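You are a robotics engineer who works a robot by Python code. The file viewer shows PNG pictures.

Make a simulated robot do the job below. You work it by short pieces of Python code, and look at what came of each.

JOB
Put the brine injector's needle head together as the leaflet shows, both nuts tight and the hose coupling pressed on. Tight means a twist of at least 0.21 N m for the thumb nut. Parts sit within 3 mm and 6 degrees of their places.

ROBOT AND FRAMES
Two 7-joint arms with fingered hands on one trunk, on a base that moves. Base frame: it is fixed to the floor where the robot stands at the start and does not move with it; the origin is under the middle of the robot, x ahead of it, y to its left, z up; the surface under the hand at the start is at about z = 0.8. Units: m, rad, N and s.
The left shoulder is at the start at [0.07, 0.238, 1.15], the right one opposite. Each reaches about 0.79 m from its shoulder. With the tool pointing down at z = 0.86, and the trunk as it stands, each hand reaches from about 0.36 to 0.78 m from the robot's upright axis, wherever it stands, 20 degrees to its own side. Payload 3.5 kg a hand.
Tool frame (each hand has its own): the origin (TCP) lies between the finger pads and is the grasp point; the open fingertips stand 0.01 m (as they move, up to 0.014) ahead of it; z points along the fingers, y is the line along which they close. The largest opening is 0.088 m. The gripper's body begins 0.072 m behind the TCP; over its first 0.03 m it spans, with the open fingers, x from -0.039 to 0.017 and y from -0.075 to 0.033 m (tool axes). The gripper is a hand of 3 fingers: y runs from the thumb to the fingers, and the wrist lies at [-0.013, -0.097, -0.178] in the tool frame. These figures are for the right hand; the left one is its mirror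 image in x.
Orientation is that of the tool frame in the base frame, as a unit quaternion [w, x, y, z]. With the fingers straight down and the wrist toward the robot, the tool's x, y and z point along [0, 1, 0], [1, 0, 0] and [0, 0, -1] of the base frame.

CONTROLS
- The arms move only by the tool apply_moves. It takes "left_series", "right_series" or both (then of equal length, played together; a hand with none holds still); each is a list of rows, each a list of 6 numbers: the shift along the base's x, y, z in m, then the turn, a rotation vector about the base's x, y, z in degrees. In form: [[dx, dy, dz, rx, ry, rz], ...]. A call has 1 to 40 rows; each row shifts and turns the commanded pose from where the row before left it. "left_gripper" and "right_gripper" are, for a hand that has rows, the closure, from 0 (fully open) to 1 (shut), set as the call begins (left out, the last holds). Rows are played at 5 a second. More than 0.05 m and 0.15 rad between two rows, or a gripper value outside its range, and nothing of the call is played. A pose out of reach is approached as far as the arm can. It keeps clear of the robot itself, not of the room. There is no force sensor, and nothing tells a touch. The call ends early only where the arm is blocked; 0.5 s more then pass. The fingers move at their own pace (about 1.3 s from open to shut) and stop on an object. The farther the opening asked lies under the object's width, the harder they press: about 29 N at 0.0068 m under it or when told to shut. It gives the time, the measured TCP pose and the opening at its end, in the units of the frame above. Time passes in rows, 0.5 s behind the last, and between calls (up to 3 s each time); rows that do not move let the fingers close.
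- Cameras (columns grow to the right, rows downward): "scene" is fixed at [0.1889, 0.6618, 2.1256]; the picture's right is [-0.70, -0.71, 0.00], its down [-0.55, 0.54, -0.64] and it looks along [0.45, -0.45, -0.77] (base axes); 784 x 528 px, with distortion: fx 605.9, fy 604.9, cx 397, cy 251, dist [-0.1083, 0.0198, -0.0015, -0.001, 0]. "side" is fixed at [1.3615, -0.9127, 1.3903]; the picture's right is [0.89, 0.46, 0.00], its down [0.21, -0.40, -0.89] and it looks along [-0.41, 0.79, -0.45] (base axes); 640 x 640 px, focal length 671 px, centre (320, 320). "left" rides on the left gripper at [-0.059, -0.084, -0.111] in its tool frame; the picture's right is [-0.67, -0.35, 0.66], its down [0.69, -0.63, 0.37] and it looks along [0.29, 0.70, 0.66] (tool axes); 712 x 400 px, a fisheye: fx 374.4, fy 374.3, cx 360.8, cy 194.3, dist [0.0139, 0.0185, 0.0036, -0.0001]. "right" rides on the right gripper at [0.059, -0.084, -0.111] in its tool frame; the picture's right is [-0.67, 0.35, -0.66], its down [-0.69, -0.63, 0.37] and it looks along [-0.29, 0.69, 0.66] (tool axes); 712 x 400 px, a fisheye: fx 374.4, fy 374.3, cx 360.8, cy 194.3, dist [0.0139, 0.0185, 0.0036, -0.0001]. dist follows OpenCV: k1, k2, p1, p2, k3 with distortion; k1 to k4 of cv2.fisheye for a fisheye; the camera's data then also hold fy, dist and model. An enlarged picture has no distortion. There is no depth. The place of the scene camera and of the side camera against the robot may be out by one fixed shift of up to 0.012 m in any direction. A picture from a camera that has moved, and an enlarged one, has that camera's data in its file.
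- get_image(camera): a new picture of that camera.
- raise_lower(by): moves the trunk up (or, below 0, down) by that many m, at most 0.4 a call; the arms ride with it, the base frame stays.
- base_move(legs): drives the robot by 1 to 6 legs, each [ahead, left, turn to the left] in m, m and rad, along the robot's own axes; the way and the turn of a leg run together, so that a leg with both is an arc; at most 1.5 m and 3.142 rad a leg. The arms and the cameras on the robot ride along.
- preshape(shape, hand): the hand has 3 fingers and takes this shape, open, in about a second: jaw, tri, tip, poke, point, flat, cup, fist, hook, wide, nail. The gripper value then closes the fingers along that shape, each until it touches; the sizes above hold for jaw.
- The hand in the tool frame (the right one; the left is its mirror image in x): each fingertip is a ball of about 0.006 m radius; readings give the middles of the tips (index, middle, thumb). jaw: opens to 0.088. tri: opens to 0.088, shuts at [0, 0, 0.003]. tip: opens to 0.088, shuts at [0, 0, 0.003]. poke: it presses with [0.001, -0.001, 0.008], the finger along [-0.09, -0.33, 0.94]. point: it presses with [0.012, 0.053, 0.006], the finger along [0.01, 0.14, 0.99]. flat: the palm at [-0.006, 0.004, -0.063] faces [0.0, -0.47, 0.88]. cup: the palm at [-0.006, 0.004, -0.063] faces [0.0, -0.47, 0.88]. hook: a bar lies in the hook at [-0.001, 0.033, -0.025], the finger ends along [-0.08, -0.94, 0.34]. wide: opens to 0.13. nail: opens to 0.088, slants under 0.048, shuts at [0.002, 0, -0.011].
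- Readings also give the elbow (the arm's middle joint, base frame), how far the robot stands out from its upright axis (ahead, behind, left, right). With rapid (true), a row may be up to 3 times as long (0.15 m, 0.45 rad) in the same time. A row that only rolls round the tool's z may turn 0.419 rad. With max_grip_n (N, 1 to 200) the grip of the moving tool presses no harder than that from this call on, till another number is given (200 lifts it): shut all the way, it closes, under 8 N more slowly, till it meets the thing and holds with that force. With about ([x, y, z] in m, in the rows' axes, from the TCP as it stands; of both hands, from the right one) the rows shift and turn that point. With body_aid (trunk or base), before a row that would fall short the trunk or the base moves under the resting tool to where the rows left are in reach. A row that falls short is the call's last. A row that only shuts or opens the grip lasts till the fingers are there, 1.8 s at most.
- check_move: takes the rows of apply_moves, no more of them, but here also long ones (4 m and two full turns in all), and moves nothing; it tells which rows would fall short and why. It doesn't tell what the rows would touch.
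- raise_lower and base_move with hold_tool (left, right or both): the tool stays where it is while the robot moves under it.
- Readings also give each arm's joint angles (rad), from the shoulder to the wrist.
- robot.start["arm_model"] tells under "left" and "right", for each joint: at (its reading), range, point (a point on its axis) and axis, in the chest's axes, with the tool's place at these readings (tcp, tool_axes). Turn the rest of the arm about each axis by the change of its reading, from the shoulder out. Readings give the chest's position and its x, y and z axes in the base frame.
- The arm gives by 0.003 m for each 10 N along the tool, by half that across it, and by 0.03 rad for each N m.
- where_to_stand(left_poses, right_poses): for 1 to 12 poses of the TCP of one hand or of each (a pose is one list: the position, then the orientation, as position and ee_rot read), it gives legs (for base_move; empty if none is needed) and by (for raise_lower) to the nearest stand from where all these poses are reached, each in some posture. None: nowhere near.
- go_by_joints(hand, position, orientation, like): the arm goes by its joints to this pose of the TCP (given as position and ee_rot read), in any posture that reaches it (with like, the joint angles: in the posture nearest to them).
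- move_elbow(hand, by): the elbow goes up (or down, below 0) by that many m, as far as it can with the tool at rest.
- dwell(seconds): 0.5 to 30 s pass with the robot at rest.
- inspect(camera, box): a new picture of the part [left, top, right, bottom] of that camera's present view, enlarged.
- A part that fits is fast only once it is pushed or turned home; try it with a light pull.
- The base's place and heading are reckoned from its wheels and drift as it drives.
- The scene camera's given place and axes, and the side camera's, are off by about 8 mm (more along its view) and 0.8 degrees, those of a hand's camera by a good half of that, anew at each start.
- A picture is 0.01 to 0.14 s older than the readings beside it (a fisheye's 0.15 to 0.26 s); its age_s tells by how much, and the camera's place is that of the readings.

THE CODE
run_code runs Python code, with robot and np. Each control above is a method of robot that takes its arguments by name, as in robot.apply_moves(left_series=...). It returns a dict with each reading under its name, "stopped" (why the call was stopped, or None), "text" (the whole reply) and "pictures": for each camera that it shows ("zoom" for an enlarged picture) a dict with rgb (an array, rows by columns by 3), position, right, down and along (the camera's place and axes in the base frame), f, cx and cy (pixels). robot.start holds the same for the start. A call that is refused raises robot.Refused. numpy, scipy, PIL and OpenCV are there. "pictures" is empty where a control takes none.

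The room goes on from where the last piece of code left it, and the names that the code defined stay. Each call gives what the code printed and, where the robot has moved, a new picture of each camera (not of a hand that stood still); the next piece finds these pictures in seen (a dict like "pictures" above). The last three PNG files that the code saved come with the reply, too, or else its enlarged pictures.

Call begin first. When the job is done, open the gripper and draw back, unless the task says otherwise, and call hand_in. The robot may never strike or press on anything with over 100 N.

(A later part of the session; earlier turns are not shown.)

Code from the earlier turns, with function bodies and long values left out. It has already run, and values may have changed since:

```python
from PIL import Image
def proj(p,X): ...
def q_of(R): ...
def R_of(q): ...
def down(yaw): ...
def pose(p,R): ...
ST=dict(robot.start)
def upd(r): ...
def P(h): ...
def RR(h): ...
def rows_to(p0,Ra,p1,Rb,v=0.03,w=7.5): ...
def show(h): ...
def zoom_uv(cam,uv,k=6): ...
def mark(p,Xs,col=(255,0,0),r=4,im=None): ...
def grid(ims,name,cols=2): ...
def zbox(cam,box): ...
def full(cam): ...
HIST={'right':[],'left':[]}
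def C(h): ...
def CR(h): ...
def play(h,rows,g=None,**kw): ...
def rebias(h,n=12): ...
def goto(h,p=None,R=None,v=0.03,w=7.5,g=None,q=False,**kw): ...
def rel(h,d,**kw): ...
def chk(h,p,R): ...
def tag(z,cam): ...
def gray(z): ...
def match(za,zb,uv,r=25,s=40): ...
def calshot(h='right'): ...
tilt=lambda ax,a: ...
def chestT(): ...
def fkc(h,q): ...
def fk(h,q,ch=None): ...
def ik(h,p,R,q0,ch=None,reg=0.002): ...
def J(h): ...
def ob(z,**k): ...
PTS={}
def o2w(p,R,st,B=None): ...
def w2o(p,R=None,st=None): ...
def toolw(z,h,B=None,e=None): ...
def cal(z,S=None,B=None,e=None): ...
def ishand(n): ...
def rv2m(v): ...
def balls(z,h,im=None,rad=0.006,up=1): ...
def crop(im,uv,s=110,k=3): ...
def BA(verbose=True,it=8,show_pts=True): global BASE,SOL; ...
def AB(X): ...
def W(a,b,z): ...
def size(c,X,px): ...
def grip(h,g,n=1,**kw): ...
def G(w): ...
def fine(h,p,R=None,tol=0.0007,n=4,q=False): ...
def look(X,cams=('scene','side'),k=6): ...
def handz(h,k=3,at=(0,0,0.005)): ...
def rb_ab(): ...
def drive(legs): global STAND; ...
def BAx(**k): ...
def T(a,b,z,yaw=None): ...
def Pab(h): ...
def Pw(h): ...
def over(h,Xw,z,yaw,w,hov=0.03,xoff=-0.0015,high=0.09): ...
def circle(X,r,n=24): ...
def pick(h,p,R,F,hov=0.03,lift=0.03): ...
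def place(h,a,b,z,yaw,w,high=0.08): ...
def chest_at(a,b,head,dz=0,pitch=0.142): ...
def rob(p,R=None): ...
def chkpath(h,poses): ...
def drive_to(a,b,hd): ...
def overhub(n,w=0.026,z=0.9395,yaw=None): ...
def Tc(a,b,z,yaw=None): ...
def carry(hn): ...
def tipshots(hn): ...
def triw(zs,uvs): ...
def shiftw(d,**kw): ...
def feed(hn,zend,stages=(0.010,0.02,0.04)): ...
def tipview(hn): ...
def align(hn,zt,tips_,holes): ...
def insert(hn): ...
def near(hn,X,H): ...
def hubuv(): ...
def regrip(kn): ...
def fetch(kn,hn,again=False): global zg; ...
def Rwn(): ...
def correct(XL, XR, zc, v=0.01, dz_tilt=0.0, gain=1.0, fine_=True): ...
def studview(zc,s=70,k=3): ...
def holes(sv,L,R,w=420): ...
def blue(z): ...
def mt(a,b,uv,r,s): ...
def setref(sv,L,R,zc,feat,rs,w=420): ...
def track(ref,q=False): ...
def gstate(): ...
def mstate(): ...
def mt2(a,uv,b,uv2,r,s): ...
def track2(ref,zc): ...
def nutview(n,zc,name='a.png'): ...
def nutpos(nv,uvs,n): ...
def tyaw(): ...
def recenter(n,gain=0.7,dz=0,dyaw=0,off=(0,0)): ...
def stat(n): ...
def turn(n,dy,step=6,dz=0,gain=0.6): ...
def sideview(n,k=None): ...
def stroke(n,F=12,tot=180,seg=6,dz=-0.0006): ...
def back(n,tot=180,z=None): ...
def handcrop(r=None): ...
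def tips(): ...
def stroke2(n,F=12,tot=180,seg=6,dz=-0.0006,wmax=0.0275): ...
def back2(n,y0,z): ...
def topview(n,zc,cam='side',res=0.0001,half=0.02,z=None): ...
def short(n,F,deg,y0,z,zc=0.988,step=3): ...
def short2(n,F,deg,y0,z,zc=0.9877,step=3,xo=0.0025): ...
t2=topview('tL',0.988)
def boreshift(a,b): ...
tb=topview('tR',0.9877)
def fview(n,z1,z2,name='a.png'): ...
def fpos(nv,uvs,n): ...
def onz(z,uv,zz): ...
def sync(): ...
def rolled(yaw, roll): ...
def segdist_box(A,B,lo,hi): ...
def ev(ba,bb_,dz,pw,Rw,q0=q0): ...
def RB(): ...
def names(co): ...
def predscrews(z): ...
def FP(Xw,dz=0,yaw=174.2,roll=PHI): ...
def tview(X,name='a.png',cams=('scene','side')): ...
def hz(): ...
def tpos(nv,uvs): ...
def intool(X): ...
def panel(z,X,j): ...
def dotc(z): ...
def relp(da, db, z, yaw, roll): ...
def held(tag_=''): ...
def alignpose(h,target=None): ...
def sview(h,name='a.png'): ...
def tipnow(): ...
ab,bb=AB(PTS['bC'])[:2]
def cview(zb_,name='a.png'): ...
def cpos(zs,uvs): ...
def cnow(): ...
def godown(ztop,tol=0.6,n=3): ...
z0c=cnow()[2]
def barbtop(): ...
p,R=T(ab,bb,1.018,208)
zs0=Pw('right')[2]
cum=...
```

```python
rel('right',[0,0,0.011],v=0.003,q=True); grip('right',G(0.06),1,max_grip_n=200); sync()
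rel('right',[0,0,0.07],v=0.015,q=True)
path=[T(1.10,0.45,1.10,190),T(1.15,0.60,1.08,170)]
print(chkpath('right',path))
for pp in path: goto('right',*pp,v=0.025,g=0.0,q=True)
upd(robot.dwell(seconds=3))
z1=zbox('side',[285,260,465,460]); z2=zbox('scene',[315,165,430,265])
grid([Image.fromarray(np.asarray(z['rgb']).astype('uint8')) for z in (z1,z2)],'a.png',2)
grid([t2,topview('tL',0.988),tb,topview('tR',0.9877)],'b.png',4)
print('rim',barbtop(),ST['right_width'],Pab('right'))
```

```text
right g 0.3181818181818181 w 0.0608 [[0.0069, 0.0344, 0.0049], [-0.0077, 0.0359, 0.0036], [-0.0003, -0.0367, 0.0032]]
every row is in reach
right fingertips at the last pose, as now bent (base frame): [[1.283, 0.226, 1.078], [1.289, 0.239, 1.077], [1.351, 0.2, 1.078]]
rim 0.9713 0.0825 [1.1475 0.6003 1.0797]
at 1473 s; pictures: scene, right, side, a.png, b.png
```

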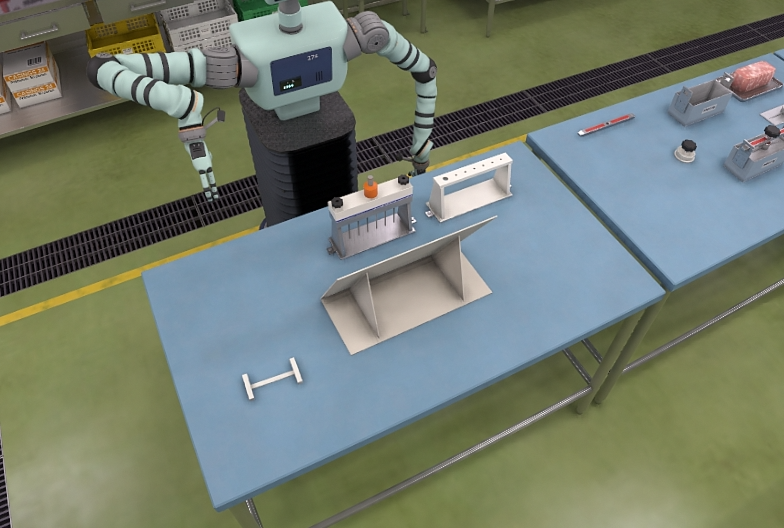

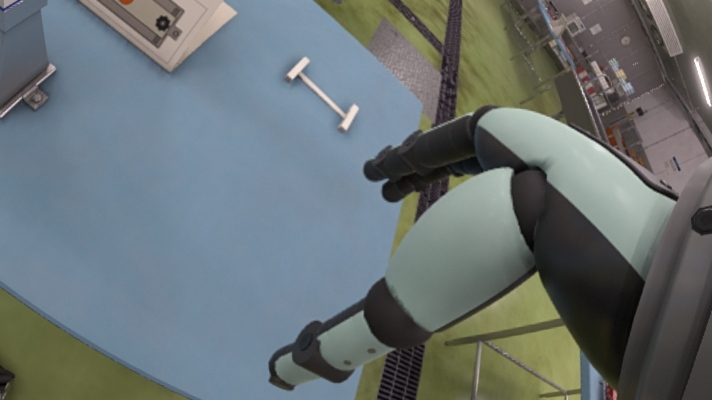

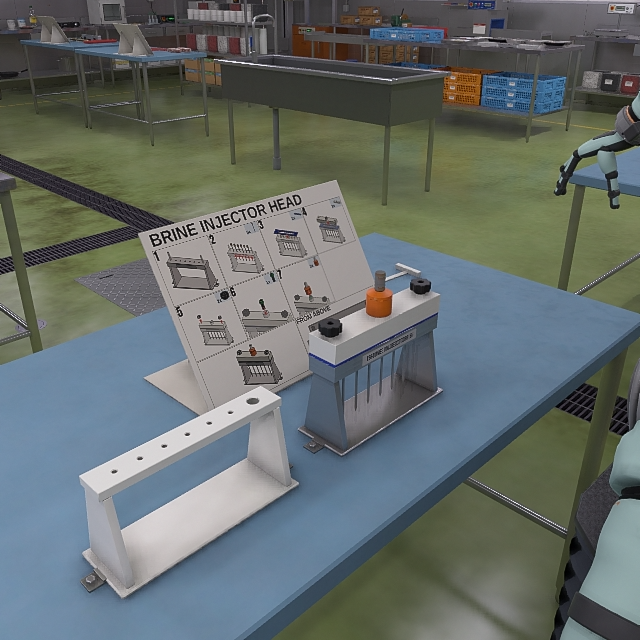

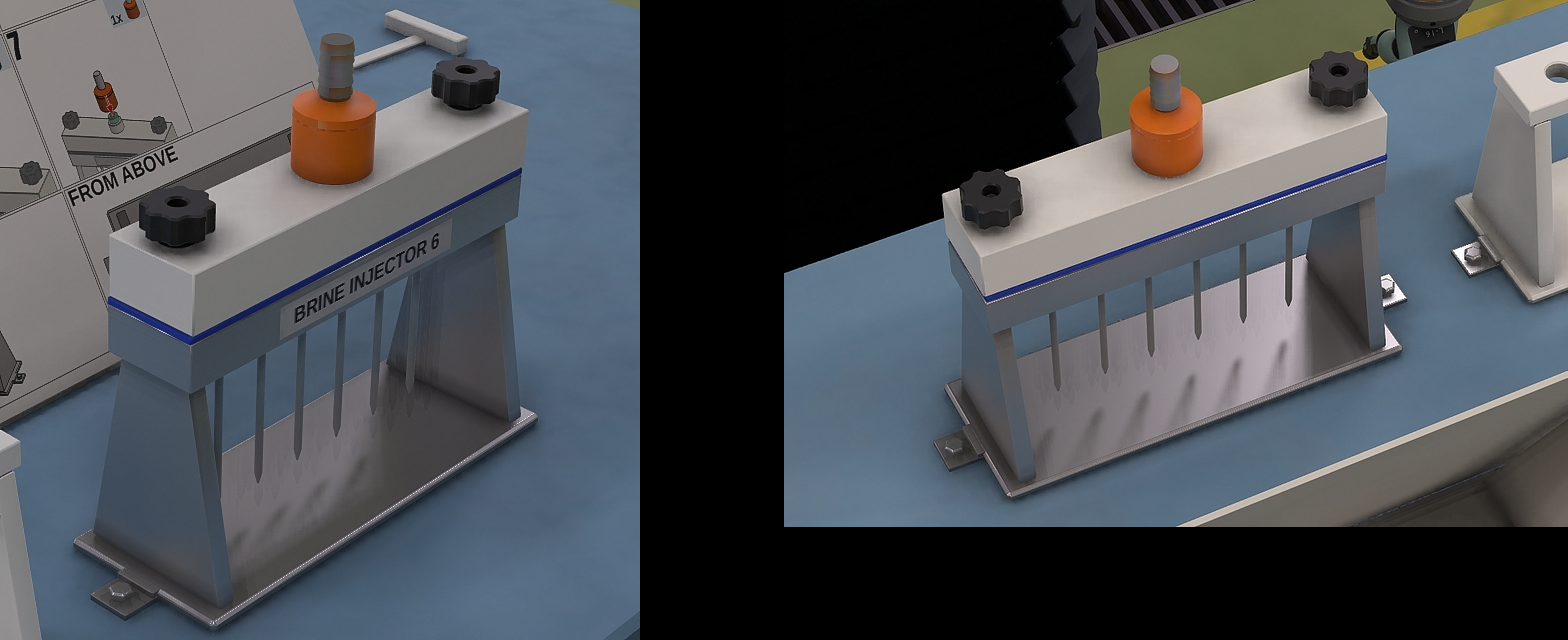

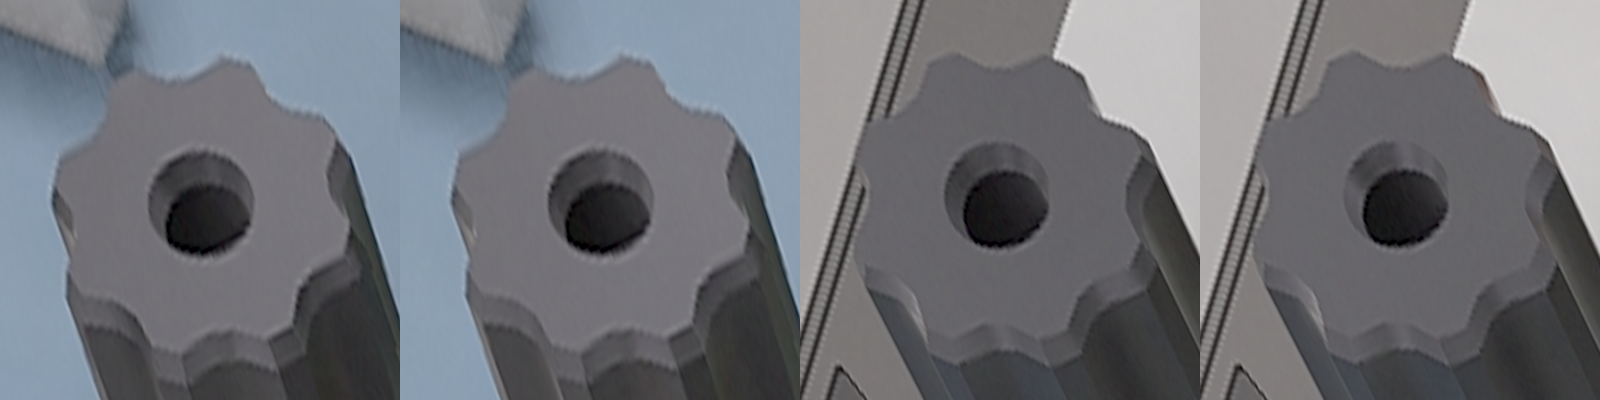

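Request:
hand_in()

```text
Handed in.
```

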